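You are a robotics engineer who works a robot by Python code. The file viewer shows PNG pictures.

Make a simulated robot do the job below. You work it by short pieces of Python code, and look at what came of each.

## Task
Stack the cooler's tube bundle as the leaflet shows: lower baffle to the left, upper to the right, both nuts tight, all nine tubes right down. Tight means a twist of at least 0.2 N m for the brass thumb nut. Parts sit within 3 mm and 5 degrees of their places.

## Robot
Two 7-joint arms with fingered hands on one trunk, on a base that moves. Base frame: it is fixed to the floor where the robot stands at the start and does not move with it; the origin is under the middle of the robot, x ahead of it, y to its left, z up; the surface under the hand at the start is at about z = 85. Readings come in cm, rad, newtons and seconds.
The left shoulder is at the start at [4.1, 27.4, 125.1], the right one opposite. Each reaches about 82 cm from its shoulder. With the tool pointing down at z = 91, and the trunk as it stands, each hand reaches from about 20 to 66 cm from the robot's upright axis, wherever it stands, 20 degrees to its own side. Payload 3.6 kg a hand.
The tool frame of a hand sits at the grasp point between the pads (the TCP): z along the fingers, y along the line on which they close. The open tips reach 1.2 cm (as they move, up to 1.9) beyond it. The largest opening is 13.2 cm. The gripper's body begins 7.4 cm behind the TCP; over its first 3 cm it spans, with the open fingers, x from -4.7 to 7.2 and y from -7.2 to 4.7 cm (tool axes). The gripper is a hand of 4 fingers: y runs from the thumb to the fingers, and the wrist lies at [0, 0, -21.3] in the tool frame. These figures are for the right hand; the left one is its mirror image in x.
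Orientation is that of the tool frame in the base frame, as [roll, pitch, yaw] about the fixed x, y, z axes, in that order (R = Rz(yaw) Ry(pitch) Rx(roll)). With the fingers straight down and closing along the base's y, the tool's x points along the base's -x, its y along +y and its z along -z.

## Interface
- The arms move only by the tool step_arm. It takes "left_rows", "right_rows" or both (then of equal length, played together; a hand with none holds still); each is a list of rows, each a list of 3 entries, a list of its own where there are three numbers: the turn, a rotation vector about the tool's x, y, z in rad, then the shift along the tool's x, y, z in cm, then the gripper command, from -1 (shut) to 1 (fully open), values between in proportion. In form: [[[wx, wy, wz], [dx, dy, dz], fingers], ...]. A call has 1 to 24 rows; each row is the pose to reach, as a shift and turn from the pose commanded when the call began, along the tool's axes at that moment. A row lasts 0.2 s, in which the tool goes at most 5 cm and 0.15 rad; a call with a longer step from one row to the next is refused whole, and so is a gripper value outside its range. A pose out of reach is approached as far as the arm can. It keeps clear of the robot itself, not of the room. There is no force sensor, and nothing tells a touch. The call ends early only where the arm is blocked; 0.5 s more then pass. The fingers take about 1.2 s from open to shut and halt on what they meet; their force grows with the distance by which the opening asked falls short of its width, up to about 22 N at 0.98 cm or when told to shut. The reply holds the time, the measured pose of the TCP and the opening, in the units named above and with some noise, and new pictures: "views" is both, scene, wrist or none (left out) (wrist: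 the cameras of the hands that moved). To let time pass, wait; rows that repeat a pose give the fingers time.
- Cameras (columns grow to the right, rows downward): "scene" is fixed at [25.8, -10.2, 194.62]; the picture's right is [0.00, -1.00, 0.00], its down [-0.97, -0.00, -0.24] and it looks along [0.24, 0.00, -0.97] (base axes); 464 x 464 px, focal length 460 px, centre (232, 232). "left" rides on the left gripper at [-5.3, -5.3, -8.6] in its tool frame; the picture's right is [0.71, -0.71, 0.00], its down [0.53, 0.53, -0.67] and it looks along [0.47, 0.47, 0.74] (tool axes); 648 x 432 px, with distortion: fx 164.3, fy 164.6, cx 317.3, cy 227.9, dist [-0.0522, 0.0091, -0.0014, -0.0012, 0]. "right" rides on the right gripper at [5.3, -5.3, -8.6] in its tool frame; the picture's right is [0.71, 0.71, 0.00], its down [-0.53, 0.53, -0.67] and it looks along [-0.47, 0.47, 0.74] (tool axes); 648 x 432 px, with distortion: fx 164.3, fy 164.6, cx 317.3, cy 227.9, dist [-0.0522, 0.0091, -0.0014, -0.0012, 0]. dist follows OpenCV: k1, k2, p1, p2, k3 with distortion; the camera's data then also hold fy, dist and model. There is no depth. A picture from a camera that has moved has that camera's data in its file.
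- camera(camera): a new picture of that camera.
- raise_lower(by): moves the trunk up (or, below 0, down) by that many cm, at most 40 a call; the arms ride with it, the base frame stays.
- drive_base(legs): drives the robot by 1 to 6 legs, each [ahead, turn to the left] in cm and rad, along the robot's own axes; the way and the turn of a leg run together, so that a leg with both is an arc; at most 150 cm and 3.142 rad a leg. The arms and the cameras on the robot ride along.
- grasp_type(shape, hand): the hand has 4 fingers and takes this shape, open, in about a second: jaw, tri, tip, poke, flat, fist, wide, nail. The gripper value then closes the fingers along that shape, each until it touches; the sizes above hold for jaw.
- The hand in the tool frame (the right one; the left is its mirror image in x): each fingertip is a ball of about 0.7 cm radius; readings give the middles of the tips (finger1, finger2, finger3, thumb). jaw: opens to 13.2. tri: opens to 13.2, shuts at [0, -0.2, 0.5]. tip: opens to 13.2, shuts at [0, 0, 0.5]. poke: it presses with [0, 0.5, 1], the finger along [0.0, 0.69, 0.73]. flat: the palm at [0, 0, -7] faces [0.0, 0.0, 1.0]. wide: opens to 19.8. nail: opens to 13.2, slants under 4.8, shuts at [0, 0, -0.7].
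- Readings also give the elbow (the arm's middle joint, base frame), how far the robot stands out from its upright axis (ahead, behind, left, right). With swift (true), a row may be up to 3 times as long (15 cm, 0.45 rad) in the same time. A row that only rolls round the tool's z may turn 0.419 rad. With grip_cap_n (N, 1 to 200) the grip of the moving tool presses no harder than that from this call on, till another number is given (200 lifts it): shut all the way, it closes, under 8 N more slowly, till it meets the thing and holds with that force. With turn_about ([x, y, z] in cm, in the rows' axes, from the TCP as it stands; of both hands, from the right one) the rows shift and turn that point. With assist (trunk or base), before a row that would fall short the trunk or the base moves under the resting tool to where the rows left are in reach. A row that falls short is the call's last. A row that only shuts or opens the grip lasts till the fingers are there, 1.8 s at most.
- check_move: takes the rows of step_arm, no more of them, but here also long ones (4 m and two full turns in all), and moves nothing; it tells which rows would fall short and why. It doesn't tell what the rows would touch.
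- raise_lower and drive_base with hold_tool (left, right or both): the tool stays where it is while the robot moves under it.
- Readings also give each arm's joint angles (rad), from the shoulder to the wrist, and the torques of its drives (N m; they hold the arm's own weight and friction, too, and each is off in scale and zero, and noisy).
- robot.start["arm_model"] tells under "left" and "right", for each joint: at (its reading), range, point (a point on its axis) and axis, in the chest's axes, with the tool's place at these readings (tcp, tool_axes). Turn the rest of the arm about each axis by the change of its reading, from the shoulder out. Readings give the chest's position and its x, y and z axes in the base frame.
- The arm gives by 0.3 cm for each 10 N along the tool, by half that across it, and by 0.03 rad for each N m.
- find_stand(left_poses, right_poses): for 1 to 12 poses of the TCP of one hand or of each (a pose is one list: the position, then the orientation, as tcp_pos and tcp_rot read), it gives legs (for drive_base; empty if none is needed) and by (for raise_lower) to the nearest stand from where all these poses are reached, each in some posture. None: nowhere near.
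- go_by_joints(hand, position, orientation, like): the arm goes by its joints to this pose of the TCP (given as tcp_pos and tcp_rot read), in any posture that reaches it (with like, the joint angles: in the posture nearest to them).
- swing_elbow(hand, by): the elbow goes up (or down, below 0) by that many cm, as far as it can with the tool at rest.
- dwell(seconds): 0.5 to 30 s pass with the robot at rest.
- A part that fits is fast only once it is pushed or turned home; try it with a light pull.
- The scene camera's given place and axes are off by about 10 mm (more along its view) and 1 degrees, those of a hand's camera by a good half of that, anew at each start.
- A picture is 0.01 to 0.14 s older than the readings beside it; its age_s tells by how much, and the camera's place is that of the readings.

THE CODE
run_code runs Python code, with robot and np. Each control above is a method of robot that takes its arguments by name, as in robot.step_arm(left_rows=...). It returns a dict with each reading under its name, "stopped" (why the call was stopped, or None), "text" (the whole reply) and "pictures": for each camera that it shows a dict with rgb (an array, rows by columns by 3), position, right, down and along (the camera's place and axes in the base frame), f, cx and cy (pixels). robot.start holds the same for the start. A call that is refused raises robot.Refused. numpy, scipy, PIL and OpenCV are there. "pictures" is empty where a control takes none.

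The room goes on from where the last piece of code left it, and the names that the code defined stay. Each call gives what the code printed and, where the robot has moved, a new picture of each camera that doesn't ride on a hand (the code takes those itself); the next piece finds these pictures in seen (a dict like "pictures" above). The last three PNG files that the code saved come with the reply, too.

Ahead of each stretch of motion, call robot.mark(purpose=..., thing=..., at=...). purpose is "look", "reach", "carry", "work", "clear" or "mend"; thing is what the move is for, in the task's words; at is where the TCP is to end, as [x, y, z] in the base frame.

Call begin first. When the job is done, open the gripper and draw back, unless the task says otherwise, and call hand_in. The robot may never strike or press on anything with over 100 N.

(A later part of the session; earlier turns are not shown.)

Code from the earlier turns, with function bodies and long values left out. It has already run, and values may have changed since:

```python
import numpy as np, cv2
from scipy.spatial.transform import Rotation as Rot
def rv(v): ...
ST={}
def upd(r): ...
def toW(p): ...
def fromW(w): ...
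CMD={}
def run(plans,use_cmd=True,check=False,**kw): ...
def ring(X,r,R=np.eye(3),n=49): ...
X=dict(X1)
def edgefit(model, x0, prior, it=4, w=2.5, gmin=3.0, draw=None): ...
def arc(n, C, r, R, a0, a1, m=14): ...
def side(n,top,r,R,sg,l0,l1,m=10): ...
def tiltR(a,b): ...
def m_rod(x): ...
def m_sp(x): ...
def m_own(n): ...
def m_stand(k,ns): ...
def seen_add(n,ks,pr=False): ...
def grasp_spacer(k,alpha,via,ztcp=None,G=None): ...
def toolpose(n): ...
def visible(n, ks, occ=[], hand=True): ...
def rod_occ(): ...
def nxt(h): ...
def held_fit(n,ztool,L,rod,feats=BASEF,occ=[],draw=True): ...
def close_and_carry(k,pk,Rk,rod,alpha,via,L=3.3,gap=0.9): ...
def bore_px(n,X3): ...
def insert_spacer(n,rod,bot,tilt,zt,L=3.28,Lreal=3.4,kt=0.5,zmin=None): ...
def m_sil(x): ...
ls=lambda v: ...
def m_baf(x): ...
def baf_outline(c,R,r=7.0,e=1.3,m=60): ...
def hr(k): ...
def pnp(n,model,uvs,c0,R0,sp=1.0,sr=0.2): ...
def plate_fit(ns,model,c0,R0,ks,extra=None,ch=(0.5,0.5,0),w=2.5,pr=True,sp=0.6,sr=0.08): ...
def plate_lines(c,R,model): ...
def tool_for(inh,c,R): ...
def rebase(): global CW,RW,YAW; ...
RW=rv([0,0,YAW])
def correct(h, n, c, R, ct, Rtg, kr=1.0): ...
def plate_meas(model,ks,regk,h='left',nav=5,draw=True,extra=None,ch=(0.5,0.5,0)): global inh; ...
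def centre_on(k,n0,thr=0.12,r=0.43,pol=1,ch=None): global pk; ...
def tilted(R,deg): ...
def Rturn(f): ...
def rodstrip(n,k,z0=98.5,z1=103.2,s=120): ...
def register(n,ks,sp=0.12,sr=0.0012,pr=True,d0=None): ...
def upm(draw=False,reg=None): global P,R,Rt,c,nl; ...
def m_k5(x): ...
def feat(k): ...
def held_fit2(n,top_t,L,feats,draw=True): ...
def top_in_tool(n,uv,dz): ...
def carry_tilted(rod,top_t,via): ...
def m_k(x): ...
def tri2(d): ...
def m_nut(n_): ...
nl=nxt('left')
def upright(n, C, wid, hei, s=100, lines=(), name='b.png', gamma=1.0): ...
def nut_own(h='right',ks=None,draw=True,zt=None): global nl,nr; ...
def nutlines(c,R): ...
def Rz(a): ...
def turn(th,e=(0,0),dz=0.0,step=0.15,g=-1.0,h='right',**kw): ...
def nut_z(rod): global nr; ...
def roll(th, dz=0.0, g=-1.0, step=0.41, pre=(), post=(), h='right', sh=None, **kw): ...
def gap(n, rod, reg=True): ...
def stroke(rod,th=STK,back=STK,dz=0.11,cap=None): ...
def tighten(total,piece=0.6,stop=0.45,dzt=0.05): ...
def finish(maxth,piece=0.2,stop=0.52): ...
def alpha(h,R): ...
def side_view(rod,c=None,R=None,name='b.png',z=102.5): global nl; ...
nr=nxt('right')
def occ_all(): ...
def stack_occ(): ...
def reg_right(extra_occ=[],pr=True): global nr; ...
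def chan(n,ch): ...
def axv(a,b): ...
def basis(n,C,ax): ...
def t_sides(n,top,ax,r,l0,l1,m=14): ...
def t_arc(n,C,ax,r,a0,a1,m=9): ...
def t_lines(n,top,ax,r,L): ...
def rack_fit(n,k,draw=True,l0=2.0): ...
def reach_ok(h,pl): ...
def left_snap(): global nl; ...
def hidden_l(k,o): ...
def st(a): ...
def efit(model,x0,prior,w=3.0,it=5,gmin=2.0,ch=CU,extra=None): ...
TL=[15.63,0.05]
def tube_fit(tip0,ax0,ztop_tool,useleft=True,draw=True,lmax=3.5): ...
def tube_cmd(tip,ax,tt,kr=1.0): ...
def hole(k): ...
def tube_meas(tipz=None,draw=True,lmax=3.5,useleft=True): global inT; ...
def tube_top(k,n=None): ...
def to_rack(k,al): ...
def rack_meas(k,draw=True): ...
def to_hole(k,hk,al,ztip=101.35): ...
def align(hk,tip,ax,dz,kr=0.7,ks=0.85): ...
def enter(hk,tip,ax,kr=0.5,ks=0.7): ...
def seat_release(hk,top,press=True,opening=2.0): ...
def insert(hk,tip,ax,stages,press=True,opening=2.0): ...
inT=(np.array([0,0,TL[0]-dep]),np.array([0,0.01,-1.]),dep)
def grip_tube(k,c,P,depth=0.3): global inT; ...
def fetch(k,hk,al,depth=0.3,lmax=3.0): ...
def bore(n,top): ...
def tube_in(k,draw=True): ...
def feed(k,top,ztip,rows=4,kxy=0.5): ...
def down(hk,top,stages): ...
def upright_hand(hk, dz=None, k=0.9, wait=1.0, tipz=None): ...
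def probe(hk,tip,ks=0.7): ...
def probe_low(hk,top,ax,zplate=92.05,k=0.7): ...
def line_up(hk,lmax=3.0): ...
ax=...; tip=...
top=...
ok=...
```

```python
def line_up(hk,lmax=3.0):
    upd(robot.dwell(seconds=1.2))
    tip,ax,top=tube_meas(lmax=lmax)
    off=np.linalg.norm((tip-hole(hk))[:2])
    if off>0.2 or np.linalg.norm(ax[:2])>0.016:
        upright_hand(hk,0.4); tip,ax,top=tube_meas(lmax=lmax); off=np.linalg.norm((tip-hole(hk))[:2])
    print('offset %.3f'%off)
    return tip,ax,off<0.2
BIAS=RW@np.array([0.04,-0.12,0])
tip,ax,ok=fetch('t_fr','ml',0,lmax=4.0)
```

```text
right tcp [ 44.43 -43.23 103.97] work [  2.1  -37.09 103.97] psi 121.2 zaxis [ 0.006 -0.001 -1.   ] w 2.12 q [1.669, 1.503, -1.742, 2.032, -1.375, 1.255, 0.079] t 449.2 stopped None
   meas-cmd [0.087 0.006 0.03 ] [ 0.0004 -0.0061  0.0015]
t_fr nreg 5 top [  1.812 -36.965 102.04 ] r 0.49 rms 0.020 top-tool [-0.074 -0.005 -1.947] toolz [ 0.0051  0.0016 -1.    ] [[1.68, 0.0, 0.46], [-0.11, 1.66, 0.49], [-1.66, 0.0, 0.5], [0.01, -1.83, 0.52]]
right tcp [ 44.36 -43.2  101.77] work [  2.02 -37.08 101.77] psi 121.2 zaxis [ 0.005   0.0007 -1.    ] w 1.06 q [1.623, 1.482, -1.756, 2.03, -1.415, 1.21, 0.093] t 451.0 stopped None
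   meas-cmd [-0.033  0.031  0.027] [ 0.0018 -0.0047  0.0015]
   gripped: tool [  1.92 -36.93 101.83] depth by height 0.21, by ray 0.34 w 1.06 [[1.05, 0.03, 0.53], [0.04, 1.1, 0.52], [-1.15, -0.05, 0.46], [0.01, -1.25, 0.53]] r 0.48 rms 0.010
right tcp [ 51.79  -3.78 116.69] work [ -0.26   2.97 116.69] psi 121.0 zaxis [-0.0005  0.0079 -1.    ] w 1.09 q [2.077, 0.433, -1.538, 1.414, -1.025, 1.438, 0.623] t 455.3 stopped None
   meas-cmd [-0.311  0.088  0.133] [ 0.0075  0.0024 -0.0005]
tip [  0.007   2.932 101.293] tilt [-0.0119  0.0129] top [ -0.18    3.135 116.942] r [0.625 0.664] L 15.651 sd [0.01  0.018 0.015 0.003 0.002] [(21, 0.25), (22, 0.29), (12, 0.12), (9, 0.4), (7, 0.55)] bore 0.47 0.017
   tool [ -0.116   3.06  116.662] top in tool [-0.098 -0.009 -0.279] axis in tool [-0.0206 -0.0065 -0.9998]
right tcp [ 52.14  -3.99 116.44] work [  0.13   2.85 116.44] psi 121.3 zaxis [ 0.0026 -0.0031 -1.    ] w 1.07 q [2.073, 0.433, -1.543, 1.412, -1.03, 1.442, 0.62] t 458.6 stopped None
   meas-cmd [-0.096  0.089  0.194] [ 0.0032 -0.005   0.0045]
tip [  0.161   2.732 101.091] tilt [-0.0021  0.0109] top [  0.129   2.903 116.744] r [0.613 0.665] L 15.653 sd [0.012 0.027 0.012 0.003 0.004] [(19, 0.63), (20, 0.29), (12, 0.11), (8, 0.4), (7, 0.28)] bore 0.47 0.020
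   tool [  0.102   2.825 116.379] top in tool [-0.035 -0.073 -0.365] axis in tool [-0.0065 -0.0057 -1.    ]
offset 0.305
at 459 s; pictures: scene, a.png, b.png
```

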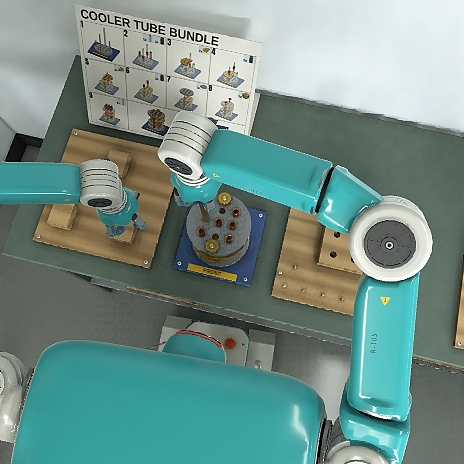

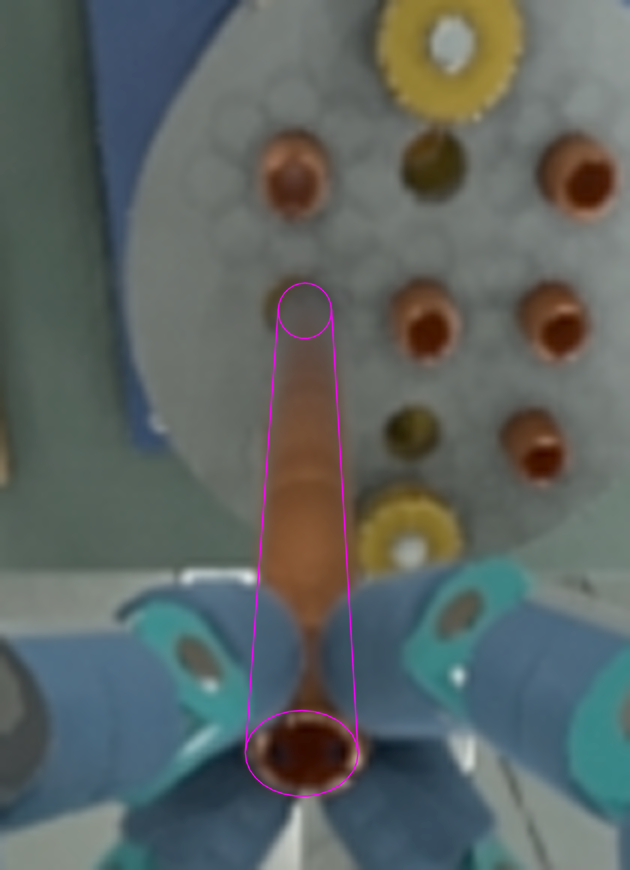

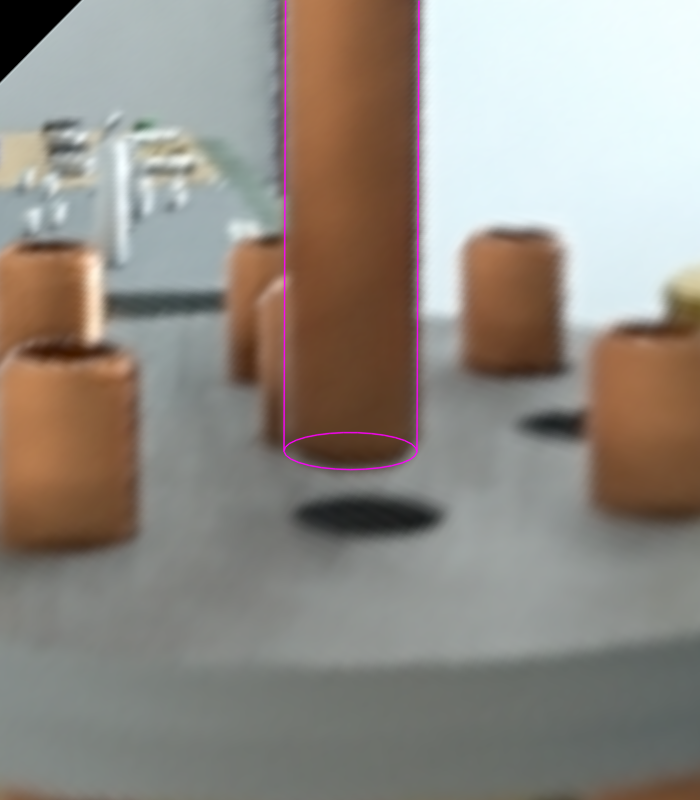

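```python
def nudge(hk,tip,ax,dz=0.4,ks=0.9,kr=0.4,wait=1.0):
    p0,R0_=CMD['right']; tt=np.r_[tip[:2]+(hole(hk)-tip)[:2]*ks,100.58+dz]
    p,Rr=tube_cmd(tip,ax,tt,kr=kr); w=Rot.from_matrix(Rr@R0_.T).as_rotvec(); assert np.linalg.norm(p-p0)<1.2
    fs=(0.25,0.75,1.0)+(1.0,)*int(round(wait/0.2))
    run({'right':[(p0+(p-p0)*f,rv(w*f)@R0_,-1.0) for f in fs]})
nudge('ml',tip,ax)
tip,ax,top=tube_meas(lmax=4.0); print(RW.T@toolpose(nr)[1][:,2])
```

```text
right tcp [ 52.21  -3.92 116.2 ] work [  0.19   2.93 116.2 ] psi 121.1 zaxis [ 0.0026 -0.0031 -1.    ] w 1.07 q [2.072, 0.426, -1.543, 1.407, -1.031, 1.44, 0.621] t 460.7 stopped None
   meas-cmd [ 0.074 -0.     0.065] [-0.0011 -0.0058  0.0005]
tip [  0.053   3.221 100.886] tilt [ 0.0009 -0.0117] top [  0.066   3.037 116.55 ] r [0.622 0.658] L 15.666 sd [0.013 0.015 0.013 0.003 0.002] [(21, 0.22), (18, 0.34), (12, 0.17), (9, 0.51), (7, 0.23)] bore 0.47 0.021
   tool [  0.061   3.039 116.225] top in tool [ 0.006 -0.003 -0.325] axis in tool [ 0.012   0.0076 -0.9999]
[ 0.00230776 -0.00214695 -0.99999503]
at 461 s; pictures: scene, a.png, b.png
```

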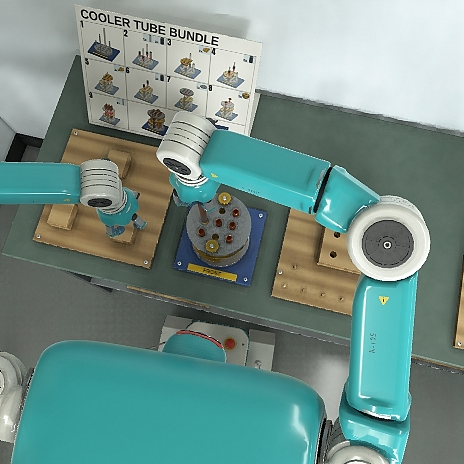

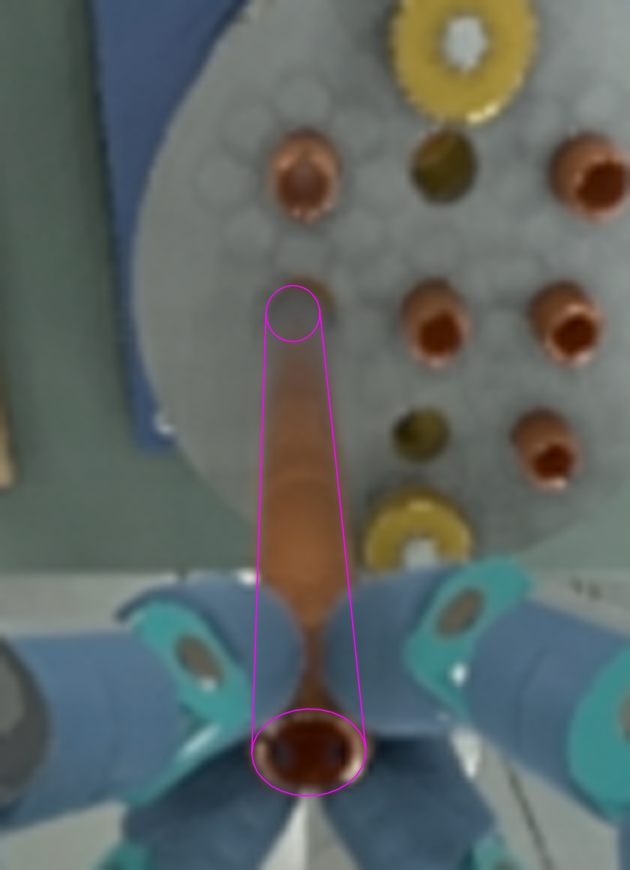

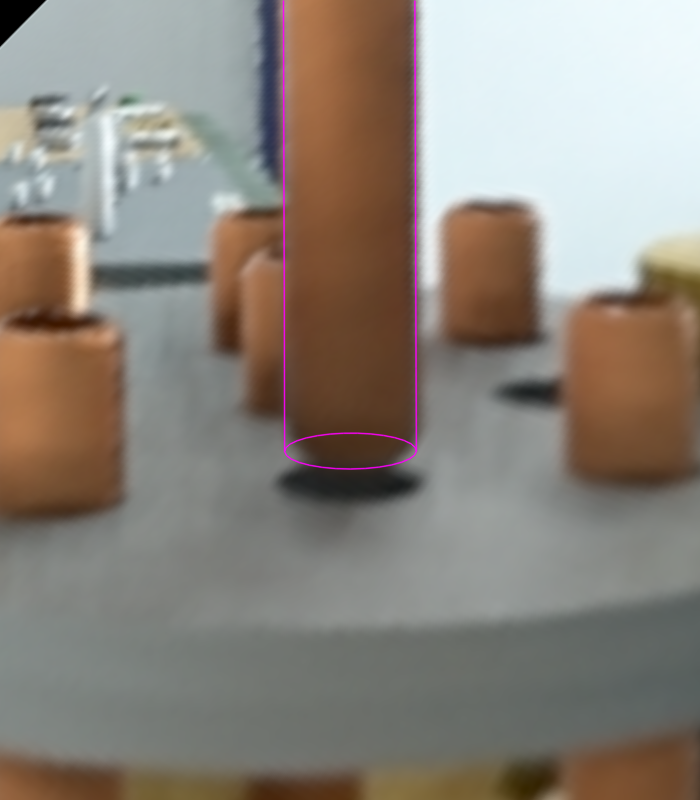

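```python
import io,contextlib
for i in range(5):
    upd(robot.dwell(seconds=0.5))
    with contextlib.redirect_stdout(io.StringIO()): tip,ax,top=tube_meas(lmax=4.0,draw=False)
    print(ST['time'],toW(tip).round(3),toW(top).round(3),inT[1].round(4),ST['right_fingertips'])
```

```text
461.2 [  0.142   3.135 100.856] [  0.083   3.04  116.572] [ 0.0046  0.0069 -1.    ] [[1.05, 0.03, 0.53], [0.04, 1.1, 0.52], [-1.01, 0.01, 0.53], [0.0, -1.16, 0.53]]
461.7 [  0.073   3.199 100.845] [  0.07    3.035 116.543] [ 0.0103  0.0075 -0.9999] [[1.05, 0.03, 0.53], [0.04, 1.1, 0.52], [-1.01, 0.01, 0.53], [0.0, -1.16, 0.53]]
462.2 [  0.137   3.083 100.85 ] [  0.055   3.066 116.545] [ 0.0003  0.0045 -1.    ] [[1.05, 0.03, 0.53], [0.04, 1.1, 0.52], [-1.01, 0.01, 0.53], [0.0, -1.16, 0.53]]
462.7 [  0.073   3.177 100.873] [  0.059   3.041 116.541] [ 0.0087  0.0068 -0.9999] [[1.05, 0.03, 0.53], [0.04, 1.1, 0.52], [-1.01, 0.01, 0.53], [0.0, -1.16, 0.53]]
463.2 [  0.126   3.152 100.857] [  0.05    3.045 116.547] [ 0.0045  0.0082 -1.    ] [[1.05, 0.03, 0.53], [0.04, 1.1, 0.52], [-1.01, 0.01, 0.53], [0.0, -1.16, 0.53]]
at 463 s; pictures: scene
```

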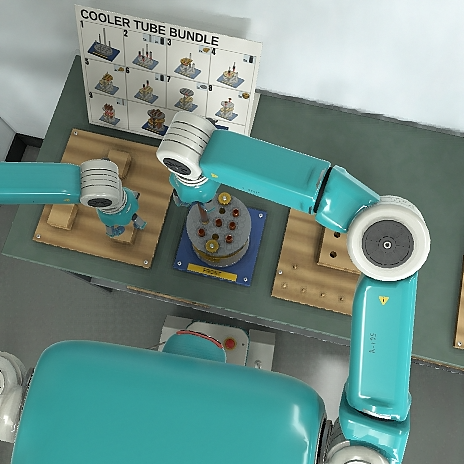

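```python
tip=fromW(np.array([0.11,3.14,100.86]))
top,ok=probe('ml',tip,ks=0.85); print(ok)
if ok:
    top,ok=down('ml',top,(92.55,))
    _,ax,_=tube_in('ml',draw=False)
    upright(nl,np.r_[hole('ml')[:2],93.5],6,7,120,lines=t_lines(nl,top,ax,0.65,TL[0])+[ring(X['lo_ml'],0.74,RW)],gamma=0.7,name='a.png')
```

```text
right tcp [ 51.91  -3.94 115.5 ] work [ -0.1    2.84 115.5 ] psi 121.1 zaxis [ 0.0026 -0.0031 -1.    ] w 1.1 q [2.063, 0.424, -1.548, 1.422, -1.038, 1.426, 0.63] t 464.7 stopped None
   meas-cmd [-0.132  0.027  0.075] [-0.0011 -0.0058  0.0005]
top [ -0.039   3.035 115.91 ] at sheet [0.03  3.117] tilt [-0.0045 -0.0053] tip [  0.031   3.118 100.281] slip 0.033 tool [ -0.05   3.03 115.55] toolz [ 0.002  -0.0027] cmd z 115.43 [(13, 0.36), (12, 0.37), (10, 0.14), (10, 0.42)] bore 0.48 0.016
[12.45, 6.34, 5.01, -2.54, -0.01, -0.09, 0.06]
True
right tcp [ 51.86  -3.92 107.87] work [ -0.15   2.85 107.87] psi 121.3 zaxis [ 0.0016 -0.0037 -1.    ] w 1.09 q [1.962, 0.384, -1.623, 1.496, -1.143, 1.286, 0.689] t 466.6 stopped None
   meas-cmd [-0.212  0.052  0.175] [-0.002  -0.005   0.0035]
top [ -0.119   2.973 108.213] at sheet [0.005 3.035] tilt [-0.0161 -0.008 ] tip [ 0.133  3.099 92.585] slip 0.024 tool [ -0.13   2.98 107.86] toolz [ 0.0021 -0.0018] cmd z 107.69 [(14, 0.11), (14, 0.26), (10, 0.28), (10, 0.39)] bore 0.46 0.027
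top [ -0.117   2.975 108.213] at sheet [-0.     3.034] tilt [-0.0153 -0.0077] tip [ 0.122  3.095 92.585] slip 0.024 tool [ -0.13   2.98 107.86] toolz [ 0.0021 -0.0018] cmd z 107.69 [(14, 0.12), (14, 0.26), (10, 0.26), (10, 0.42)] bore 0.46 0.028
at 467 s; pictures: scene, b.png, a.png
```

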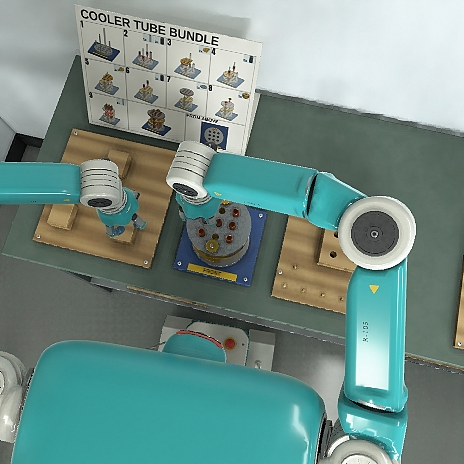

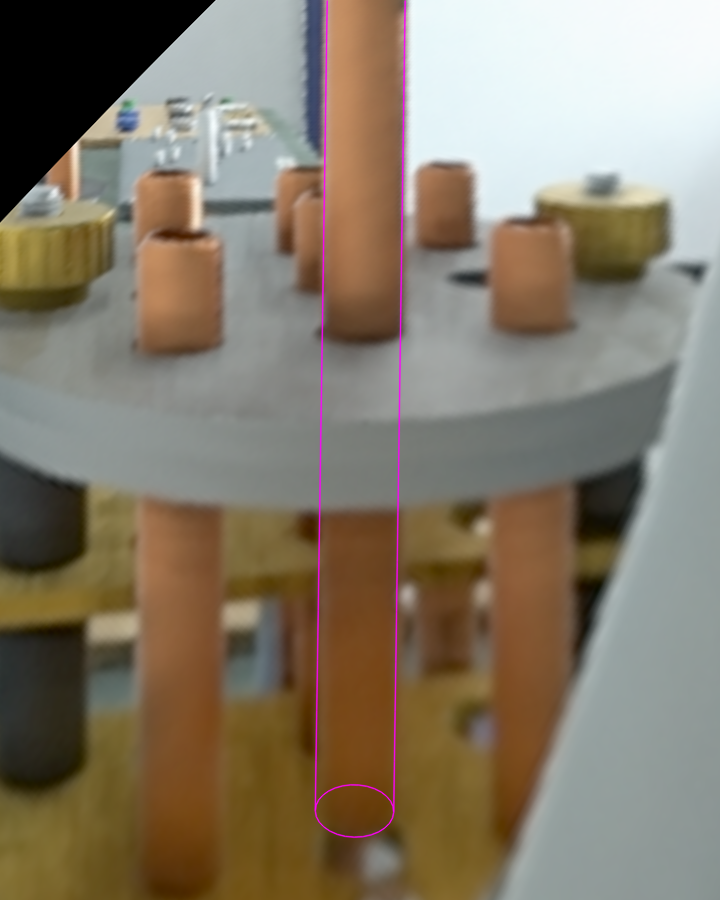

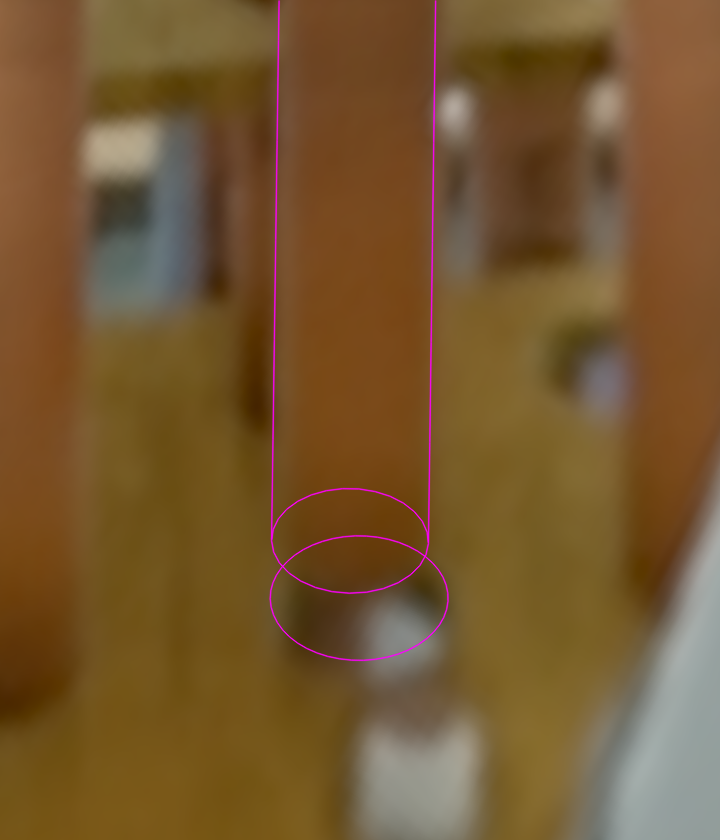

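```python
top,ax,ok=probe_low('ml',top,ax,k=0.3); print(ok)
if ok: top,ok=down('ml',top,(87.7,))
if ok: ok=seat_release('ml',top,opening=1.85)
print(ok)
def line_up(hk,lmax=3.0):
    upd(robot.dwell(seconds=1.5))
    def avg():
        t1,a1,_=tube_meas(lmax=lmax); upd(robot.dwell(seconds=0.5)); t2,a2,_=tube_meas(lmax=lmax); a=a1+a2
        return (t1+t2)/2,a/np.linalg.norm(a)
    tip,ax=avg(); off=np.linalg.norm((tip-hole(hk))[:2])
    if off>0.2:
        nudge(hk,tip,ax,wait=1.4); tip,ax=avg(); off=np.linalg.norm((tip-hole(hk))[:2])
    print('offset %.3f'%off,toW(tip).round(3))
    return tip,ax,off<0.2
if ok: tip,ax,ok=fetch('t_mr','bm',0,depth=0.15,lmax=3.0)
```

```text
right tcp [ 51.93  -4.02 106.98] work [ -0.06   2.77 106.98] psi 121.0 zaxis [-0.0094 -0.001  -1.    ] w 1.09 q [1.944, 0.377, -1.63, 1.489, -1.148, 1.281, 0.684] t 468.3 stopped None
   meas-cmd [-0.16  -0.036  0.198] [-0.0011  0.0037 -0.0005]
top [ -0.031   2.869 107.364] at sheet [-0.007  2.989] tilt [-0.0036 -0.0176] tip [ 0.025  3.145 91.737] slip 0.075 tool [ -0.09   2.9  106.97] toolz [-0.006  -0.0034] cmd z 106.78 [(14, 0.08), (14, 0.21), (10, 0.19), (10, 0.35)] bore 0.46 0.025
[13.23, 5.82, 5.23, -2.2, -0.02, -0.1, -0.01]
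True
right tcp [ 52.07  -3.92 102.77] work [  0.05   2.9  102.77] psi 121.2 zaxis [-0.0087 -0.0041 -1.    ] w 1.09 q [1.897, 0.339, -1.691, 1.489, -1.192, 1.203, 0.698] t 469.8 stopped None
   meas-cmd [-0.071  0.029  0.022] [-0.0039  0.0023  0.0025]
top [ -0.008   2.916 103.156] at sheet [0.015 3.   ] tilt [-0.0091 -0.0327] tip [ 0.134  3.427 87.535] slip -0.010 tool [ -0.     2.95 102.84] toolz [-0.0065 -0.0037] cmd z 102.75 [] bore 0.46 0.030
right tcp [ 52.08  -3.83 101.93] work [  0.04   2.99 101.93] psi 121.1 zaxis [-0.0098 -0.0024 -0.9999] w 1.09 q [1.883, 0.328, -1.7, 1.485, -1.203, 1.19, 0.702] t 471.5 stopped None
   meas-cmd [-0.083  0.119  0.128] [-0.0025  0.0037  0.0005]
top [  0.019   2.98  102.273] at sheet [0.015 3.   ] tilt [ 0.0025 -0.012 ] tip [-0.02   3.167 86.644] slip -0.003 tool [  0.02   3.02 101.95] toolz [-0.0084 -0.0028] cmd z 101.80 [] bore 0.46 0.035
right tcp [ 52.09  -3.84 101.96] work [  0.05   2.98 101.96] psi 121.1 zaxis [-0.0087 -0.0041 -1.    ] w 1.85 q [1.885, 0.33, -1.7, 1.485, -1.203, 1.19, 0.702] t 472.8 stopped None
   meas-cmd [-0.071  0.112  0.158] [-0.0039  0.0023  0.0005]
ml released, top (np.float64(102.328), array([ 0.   , -0.007]), 0.465, 0.028)
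True
right tcp [ 49.35 -44.33 103.96] work [  7.14 -36.98 103.96] psi 121.2 zaxis [ 0.0022  0.0072 -1.    ] w 2.05 q [1.703, 1.375, -1.805, 1.808, -1.304, 1.236, -0.04] t 476.5 stopped None
   meas-cmd [0.127 0.123 0.02 ] [ 0.0075 -0.0004  0.0025]
t_mr nreg 5 top [  6.809 -36.939 102.04 ] r 0.49 rms 0.019 top-tool [-0.192 -0.053 -2.077] toolz [ 0.0004  0.0042 -1.    ] [[1.69, 0.03, 0.51], [0.03, 1.66, 0.5], [-1.73, -0.04, 0.51], [0.02, -1.66, 0.51]]
right tcp [ 48.95 -44.37 101.85] work [  6.76 -37.11 101.85] psi 121.2 zaxis [ 0.0022  0.0072 -1.    ] w 1.06 q [1.662, 1.365, -1.815, 1.817, -1.337, 1.19, -0.026] t 478.3 stopped None
   meas-cmd [-0.18   0.062  0.087] [ 0.0075 -0.0004  0.0025]
   gripped: tool [  6.78 -37.   101.89] depth by height 0.15, by ray 0.23 w 1.06 [[1.11, 0.02, 0.53], [0.03, 1.07, 0.55], [-1.14, -0.04, 0.53], [0.05, -1.22, 0.46]] r 0.49 rms 0.014
right tcp [ 54.16  -7.42 116.66] work [  2.92   0.01 116.66] psi 121.2 zaxis [ 0.0022  0.0072 -1.    ] w 1.04 q [2.096, 0.503, -1.63, 1.4, -0.976, 1.412, 0.504] t 482.6 stopped None
   meas-cmd [-0.135  0.126  0.023] [ 0.0075 -0.0004  0.0025]
tip [  3.012   0.049 101.339] tilt [-0.0063 -0.0076] top [  2.913  -0.071 116.976] r [0.649 0.671] L 15.637 sd [0.009 0.016 0.053 0.003 0.002] [(20, 0.34), (22, 0.3), (12, 0.21), (11, 0.34), (1, 0.2)] bore 0.47 0.010
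   tool [  2.882  -0.064 116.754] top in tool [ 0.026 -0.019 -0.222] axis in tool [-0.0023  0.0037 -1.    ]
tip [  3.026   0.054 101.461] tilt [-0.0024 -0.0075] top [  2.989  -0.063 117.092] r [0.648 0.665] L 15.632 sd [0.011 0.018 0.093 0.005 0.002] [(21, 0.31), (22, 0.26), (12, 0.21), (11, 0.21), (0, 0.0)] bore 0.47 0.009
   tool [  2.881  -0.062 116.767] top in tool [ 0.076 -0.078 -0.326] axis in tool [ 0.0002  0.001  -1.    ]
offset 0.052 [  3.019   0.051 101.4  ]
at 485 s; pictures: scene, a.png, b.png
```

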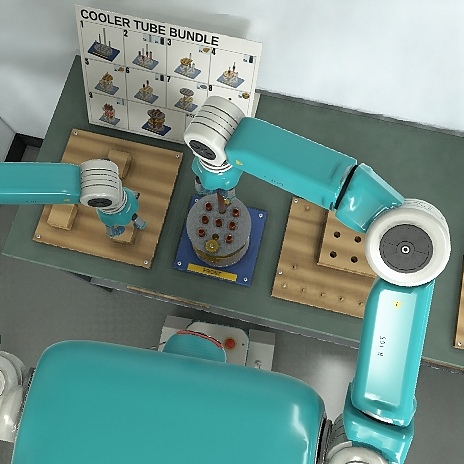

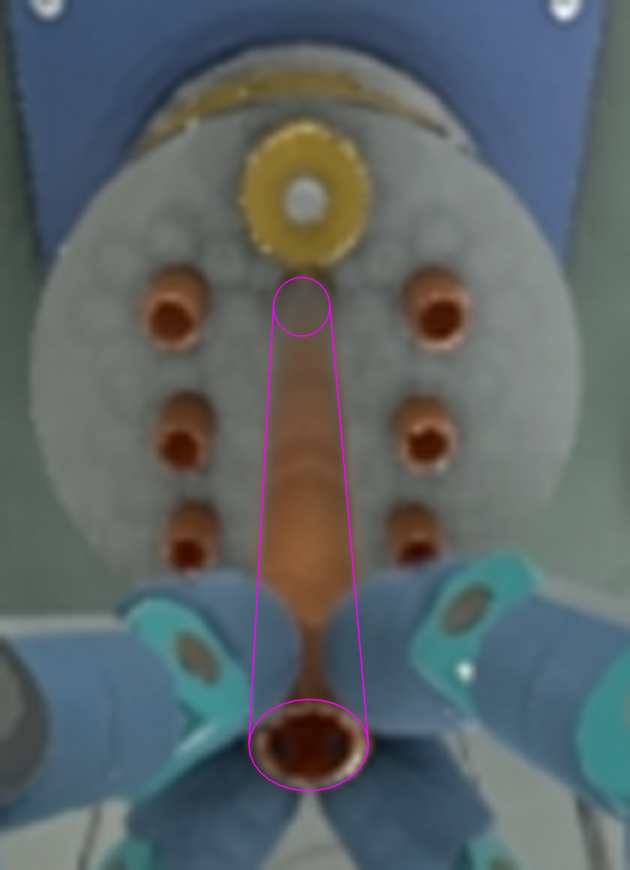

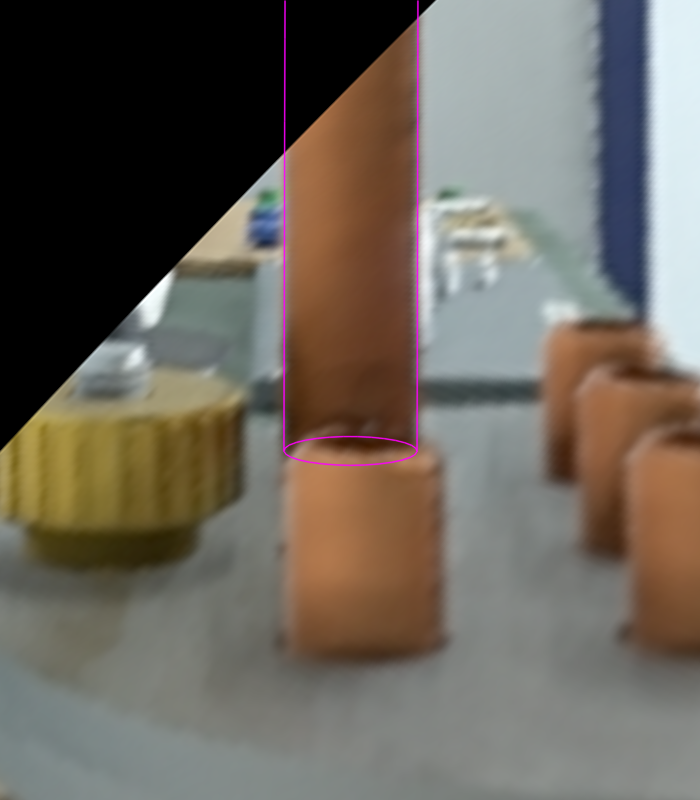

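```python
inT=(np.array([0.02,-0.01,TL[0]-0.21]),np.array([0,0,-1.]),0.21); tip[2]=101.34
top,ok=probe('bm',tip,ks=0.6); print(ok)
for zt in (95.55,91.65,87.85):
    if ok: top,ok=down('bm',top,(zt,))
print(ok,toW(toolpose(nr)[0]),ST['right_joint torques'])
if ok: ok=seat_release('bm',top,press=False,opening=1.85)
print(ok)
```

```text
right tcp [ 54.12  -7.59 115.91] work [  2.92  -0.17 115.91] psi 121.2 zaxis [ 0.0048  0.0087 -1.    ] w 1.16 q [2.084, 0.501, -1.637, 1.41, -0.988, 1.395, 0.51] t 486.1 stopped None
   meas-cmd [-0.13  -0.018  0.463] [ 0.0096 -0.0025  0.0025]
top [  2.988  -0.066 116.154] at sheet [3.289 0.132] tilt [-0.0193 -0.0127] tip [  3.29    0.132 100.528] slip 0.091 tool [  2.96  -0.06 115.85] toolz [0.0034 0.0082] cmd z 115.45 [(12, 0.31), (12, 0.29), (8, 0.15), (4, 0.26)] bore 0.47 0.016
[10.97, 4.55, 3.36, -2.24, -0.04, -0.09, 0.03]
False
False [  2.95689181  -0.05901828 115.85302157] [10.97, 4.55, 3.36, -2.24, -0.04, -0.09, 0.03]
False
at 486 s; pictures: scene, b.png
```

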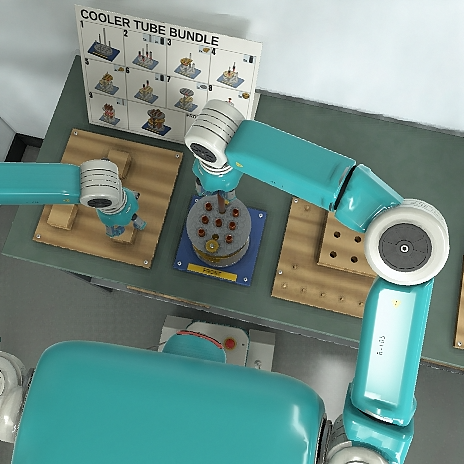

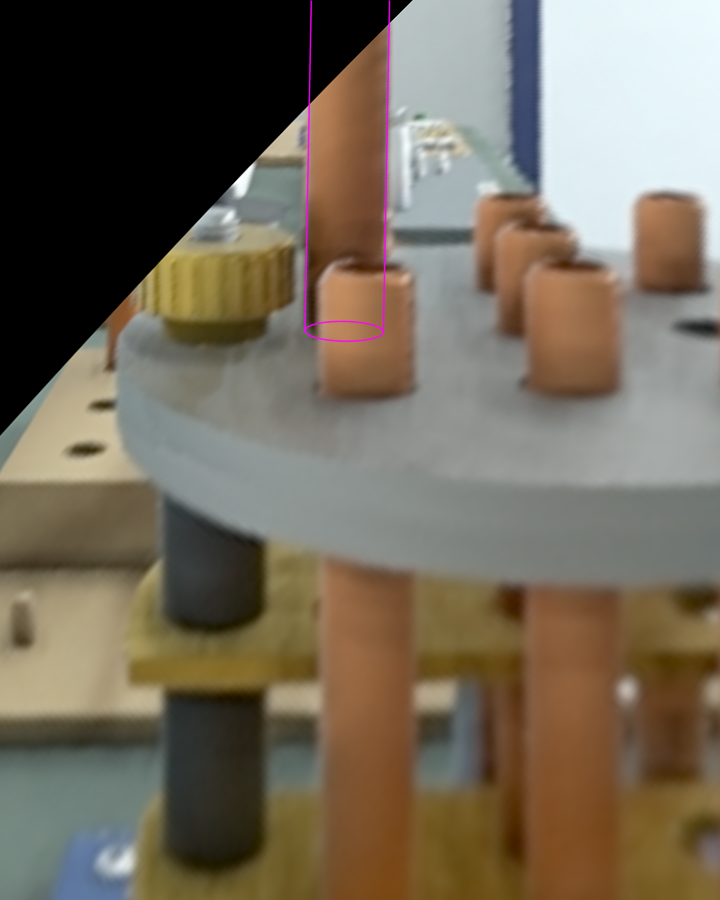

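```python
robot.mark(purpose='mend',thing='tube',at=np.r_[hole('bm')[:2],116.2].round(1).tolist())
p0,R0_=CMD['right']; P,Rt=toolpose(nr)
w=np.cross(-Rt[:,2],[0,0,1.])*0.8; d=RW@np.array([0.02,0.04,0.65])
rows=[(p0+[0,0,0.3],R0_,-1.0),(p0+[0,0,0.55],R0_,-1.0),(p0+d,rv(w*.5)@R0_,-1.0)]+[(p0+d,rv(w)@R0_,-1.0)]*8
run({'right':rows})
def avg_meas(lmax,dep,nn=3):
    global inT
    T=[];A=[]
    for i in range(nn):
        if i: upd(robot.dwell(seconds=0.5))
        inT=(np.array([0.02,-0.01,TL[0]-dep]),np.array([0,0,-1.]),dep)
        with contextlib.redirect_stdout(io.StringIO()): t,a,tp=tube_meas(lmax=lmax)
        print('  ',toW(t).round(3),toW(tp).round(3),(RW.T@toolpose(nr)[1][:,2]).round(4)); T.append(t);A.append(a)
    inT=(np.array([0.02,-0.01,TL[0]-dep]),np.array([0,0,-1.]),dep)
    t=np.mean(T,0); t[2]=toolpose(nr)[0][2]+dep-TL[0]; a=np.mean(A,0); return t,a/np.linalg.norm(a)
tip,ax=avg_meas(3.3,0.23,2); print(toW(tip))
```

```text
right tcp [ 54.34  -7.51 116.09] work [  3.12  -0.04 116.09] psi 121.2 zaxis [ 0.0004 -0.0056 -1.    ] w 1.16 q [2.091, 0.492, -1.635, 1.396, -0.983, 1.41, 0.506] t 488.8 stopped None
   meas-cmd [ 0.044  0.072 -0.007] [ 0.0012 -0.0044  0.0015]
   [  3.027  -0.05  100.894] [  3.153   0.015 116.525] [ 0.0008 -0.0027 -1.    ]
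   [  2.989  -0.062 100.798] [  3.065  -0.029 116.428] [ 0.0008 -0.0027 -1.    ]
[  3.00800299  -0.0560839  100.73142729]
at 489 s; pictures: scene, a.png, b.png
```

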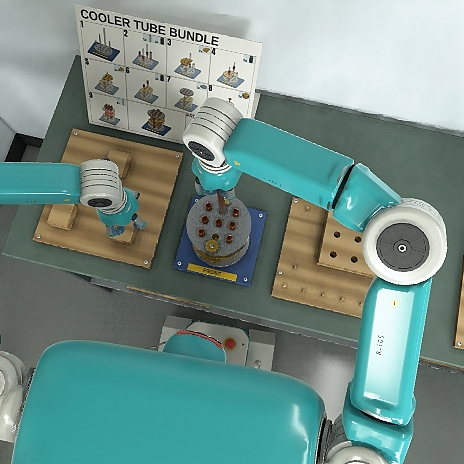

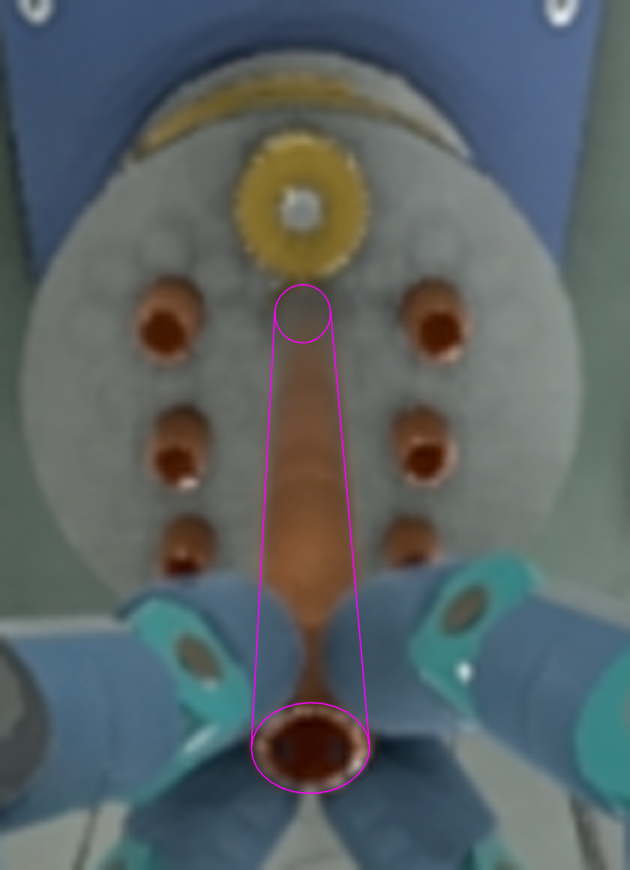

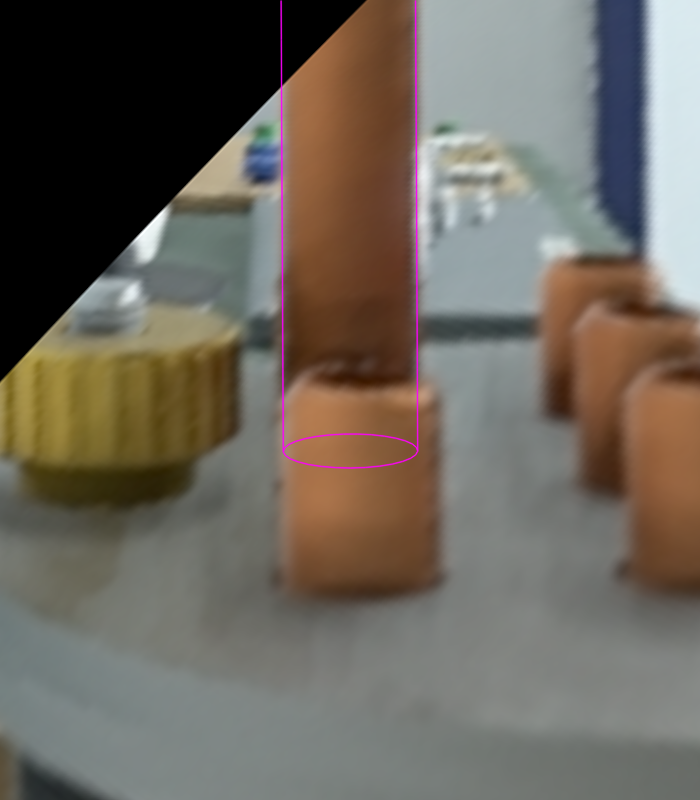

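```python
robot.mark(purpose='carry',thing='tube',at=np.r_[hole('bm')[:2],103.3].round(1).tolist())
def probe(hk,tip,ks=0.7):
    p0,R0_=CMD['right']; d=(hole(hk)-tip)*ks; d[2]=100.15-tip[2]
    run({'right':[(p0+d*f,R0_,-1.0) for f in ([.5,.5,.1],[1,1,.35],[1,1,.65],[1,1,1])]})
    top,ax,slip=tube_in(hk); print(ST['right_joint torques'])
    return top,(top[2]-TL[0]<100.42 and slip<0.12)
top,ok=probe('bm',tip,ks=0.6); print(ok)
for zt in (95.55,91.65,87.85):
    if ok: top,ok=down('bm',top,(zt,))
print(ok,toW(toolpose(nr)[0]),ST['right_joint torques'])
if ok: ok=seat_release('bm',top,press=False,opening=1.85)
print(ok)
```

```text
right tcp [ 54.04  -7.46 115.51] work [  2.81  -0.06 115.51] psi 121.2 zaxis [ 0.0004 -0.0056 -1.    ] w 1.08 q [2.082, 0.489, -1.641, 1.407, -0.99, 1.398, 0.513] t 490.6 stopped None
   meas-cmd [-0.263  0.015 -0.006] [ 0.0012 -0.0044  0.0015]
top [  2.959   0.053 115.792] at sheet [ 2.95  -0.003] tilt [0.0006 0.0036] tip [  2.95   -0.004 100.162] slip 0.033 tool [  2.94   0.06 115.53] toolz [ 0.0011 -0.0041] cmd z 115.52 [(13, 0.31), (14, 0.25), (8, 0.19), (5, 0.21)] bore 0.47 0.017
[12.81, 6.32, 4.58, -3.25, -0.02, -0.1, 0.04]
True
right tcp [ 54.12  -7.51 110.96] work [  2.9   -0.09 110.96] psi 121.2 zaxis [ 0.0004 -0.0056 -1.    ] w 1.09 q [2.021, 0.471, -1.677, 1.457, -1.049, 1.311, 0.548] t 492.1 stopped None
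   meas-cmd [-0.202  0.012  0.057] [ 0.0012 -0.0044  0.0015]
top [  2.951  -0.007 111.194] at sheet [3.043 0.03 ] tilt [-0.0087 -0.0035] tip [ 3.086  0.048 95.564] slip 0.037 tool [  2.94   0.03 110.93] toolz [ 0.0016 -0.0045] cmd z 110.90 [(14, 0.13), (14, 0.23), (8, 0.14), (5, 0.09)] bore 0.47 0.013
right tcp [ 54.19  -7.47 107.21] work [  2.96  -0.04 107.21] psi 121.2 zaxis [ 0.0004 -0.0056 -1.    ] w 1.15 q [1.969, 0.445, -1.71, 1.473, -1.098, 1.248, 0.571] t 493.7 stopped None
   meas-cmd [-0.176  0.064  0.22 ] [ 0.0012 -0.0044  0.0015]
top [  3.1     0.023 107.564] at sheet [3.063 0.07 ] tilt [ 0.0052 -0.0068] tip [ 3.018  0.13  91.934] slip 0.083 tool [  3.05   0.06 107.25] toolz [ 0.0013 -0.0033] cmd z 106.99 [(14, 0.08), (14, 0.41), (9, 0.07), (5, 0.15)] bore 0.47 0.009
STUCK bm 91.65
False [  3.0519606    0.0612222  107.25027481] [13.87, 5.95, 5.19, -2.57, -0.01, -0.05, -0.01]
False
at 498 s; pictures: scene, b.png
```

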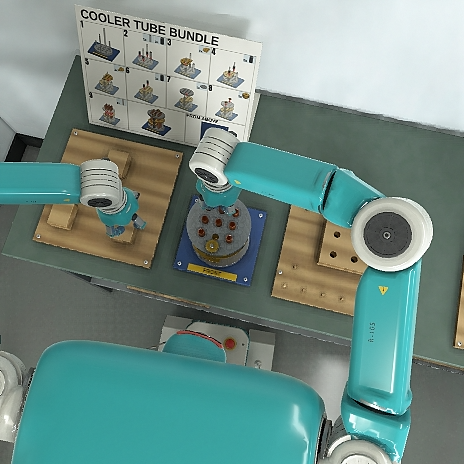

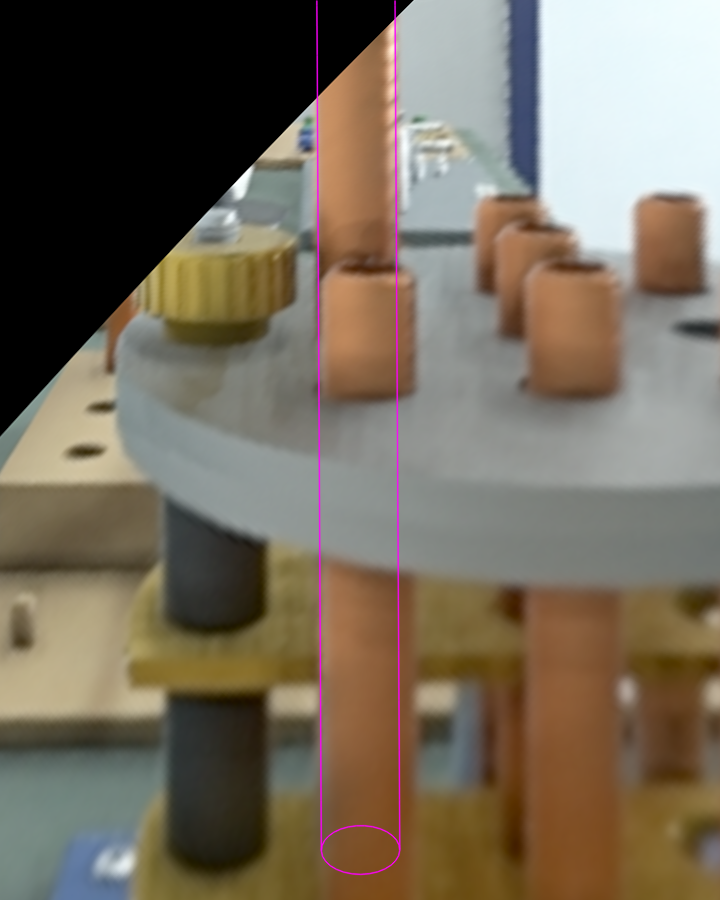

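```python
top,ok=down('bm',top,(91.3,)); print(ST['right_joint torques'])
if ok: top,ok=down('bm',top,(87.85,))
print(ok,toW(toolpose(nr)[0]),ST['right_joint torques'])
if ok: ok=seat_release('bm',top,press=False,opening=1.85)
print(ok)
```

```text
right tcp [ 54.22  -7.64 106.61] work [  3.03  -0.19 106.61] psi 121.2 zaxis [ 0.0004 -0.0056 -1.    ] w 1.15 q [1.962, 0.442, -1.717, 1.48, -1.107, 1.236, 0.578] t 503.0 stopped None
   meas-cmd [-0.063 -0.082  0.254] [ 0.0012 -0.0044  0.0015]
top [  3.024  -0.038 106.925] at sheet [3.038 0.023] tilt [-0.0022 -0.0095] tip [ 3.059  0.112 91.296] slip 0.092 tool [  2.97  -0.   106.6 ] toolz [ 0.0026 -0.0031] cmd z 106.36 [(14, 0.13), (14, 0.28), (10, 0.11), (6, 0.14)] bore 0.47 0.019
[13.34, 5.33, 4.99, -2.37, -0.02, -0.08, 0.05]
right tcp [ 54.23  -7.53 103.06] work [  3.01  -0.08 103.06] psi 121.2 zaxis [ 0.0004 -0.0056 -1.    ] w 1.15 q [1.911, 0.412, -1.751, 1.484, -1.155, 1.18, 0.597] t 509.4 stopped None
   meas-cmd [-0.075  0.008  0.149] [ 0.0012 -0.0044  0.0015]
top [  3.037   0.012 103.377] at sheet [ 3.015 -0.   ] tilt [0.0079 0.0042] tip [ 2.914 -0.054 87.747] slip 0.048 tool [  3.02   0.05 103.1 ] toolz [ 0.0007 -0.0036] cmd z 102.91 [] bore 0.47 0.022
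True [  3.0153234    0.04673373 103.09884418] [14.11, 5.19, 5.05, -2.43, 0.02, -0.01, -0.02]
right tcp [ 54.24  -7.53 103.1 ] work [  3.02  -0.08 103.1 ] psi 121.2 zaxis [ 0.0004 -0.0056 -1.    ] w 1.77 q [1.911, 0.412, -1.749, 1.484, -1.155, 1.18, 0.597] t 510.7 stopped None
   meas-cmd [-0.066  0.011  0.189] [ 0.0012 -0.0044  0.0015]
bm released, top (np.float64(102.33), array([-0.001,  0.034]), 0.501, 0.029)
True
at 511 s; pictures: scene, b.png
```

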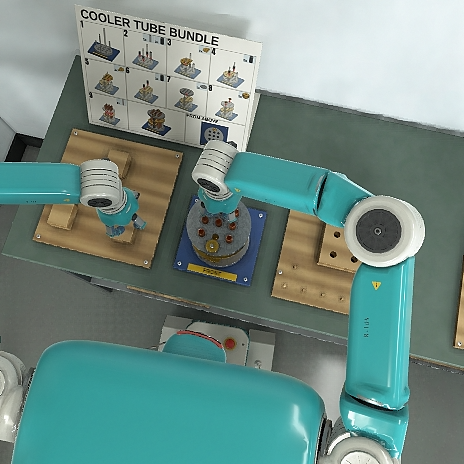

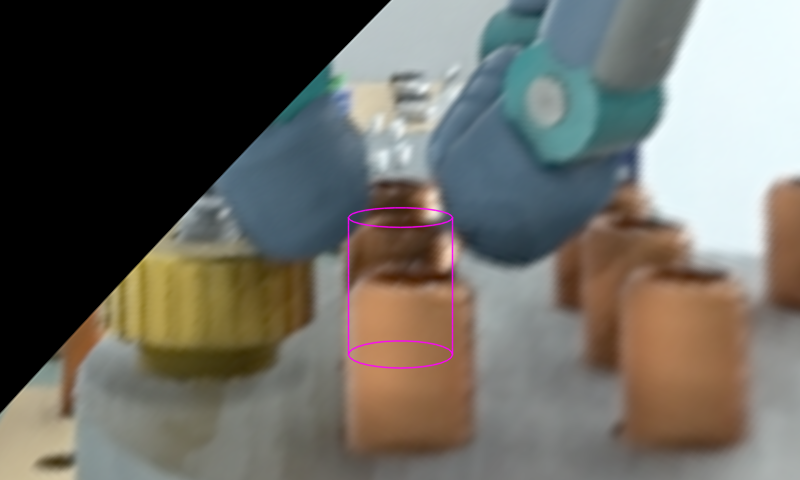

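```python
ok=to_rack('t_br',0)
if ok:
    c,P,Rt=rack_meas('t_br',draw=False); ok=c is not None
if ok:
    dep=grip_tube('t_br',c,P,0.17); ok=0.0<dep<0.6
if ok: ok=to_hole('t_br','fm',0,ztip=101.15)
if ok:
    upd(robot.dwell(seconds=1.5)); tip,ax=avg_meas(4.0,dep,2); print(toW(tip),dep)
```

```text
right tcp [ 53.98 -45.59 103.88] work [ 11.93 -37.09 103.88] psi 121.2 zaxis [-0.0002  0.0034 -1.    ] w 2.18 q [1.731, 1.243, -1.869, 1.573, -1.218, 1.227, -0.168] t 514.1 stopped None
   meas-cmd [-0.076  0.015 -0.06 ] [0.0032 0.001  0.0025]
t_br nreg 4 top [ 11.842 -36.96  102.04 ] r 0.48 rms 0.038 top-tool [-0.081 -0.018 -1.958] toolz [ 0.0005  0.0028 -1.    ] [[1.69, -0.02, 0.5], [-0.01, 1.68, 0.5], [-1.66, -0.13, 0.48], [-0.06, -1.69, 0.53]]
right tcp [ 54.08 -45.73 101.95] work [ 12.07 -37.2  101.95] psi 121.2 zaxis [ 0.0015  0.0044 -1.    ] w 1.15 q [1.691, 1.229, -1.874, 1.569, -1.237, 1.185, -0.162] t 516.1 stopped None
   meas-cmd [ 0.032 -0.069  0.088] [ 0.0047 -0.0004  0.0015]
   gripped: tool [ 11.92 -37.04 101.88] depth by height 0.16, by ray 0.24 w 1.15 [[1.08, 0.03, 0.47], [-0.03, 1.08, 0.5], [-1.06, 0.0, 0.54], [0.0, -1.2, 0.46]] r 0.49 rms 0.034
right tcp [ 48.21  -6.21 116.52] work [ -3.15  -0.25 116.52] psi 121.2 zaxis [ 0.0015  0.0044 -1.    ] w 1.21 q [2.189, 0.552, -1.66, 1.639, -0.92, 1.302, 0.654] t 520.4 stopped None
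   meas-cmd [-0.201 -0.132  0.089] [ 0.0047 -0.0004  0.0015]
   [ -2.867  -0.005 101.2  ] [ -3.031  -0.112 116.876] [ 0.0034  0.0052 -1.    ]
   [ -2.836  -0.261 101.129] [ -3.041   0.078 116.856] [ 0.0034  0.0052 -1.    ]
[ -2.85122102  -0.13330247 101.08230173] 0.19937753388892077
at 522 s; pictures: scene, a.png, b.png
```

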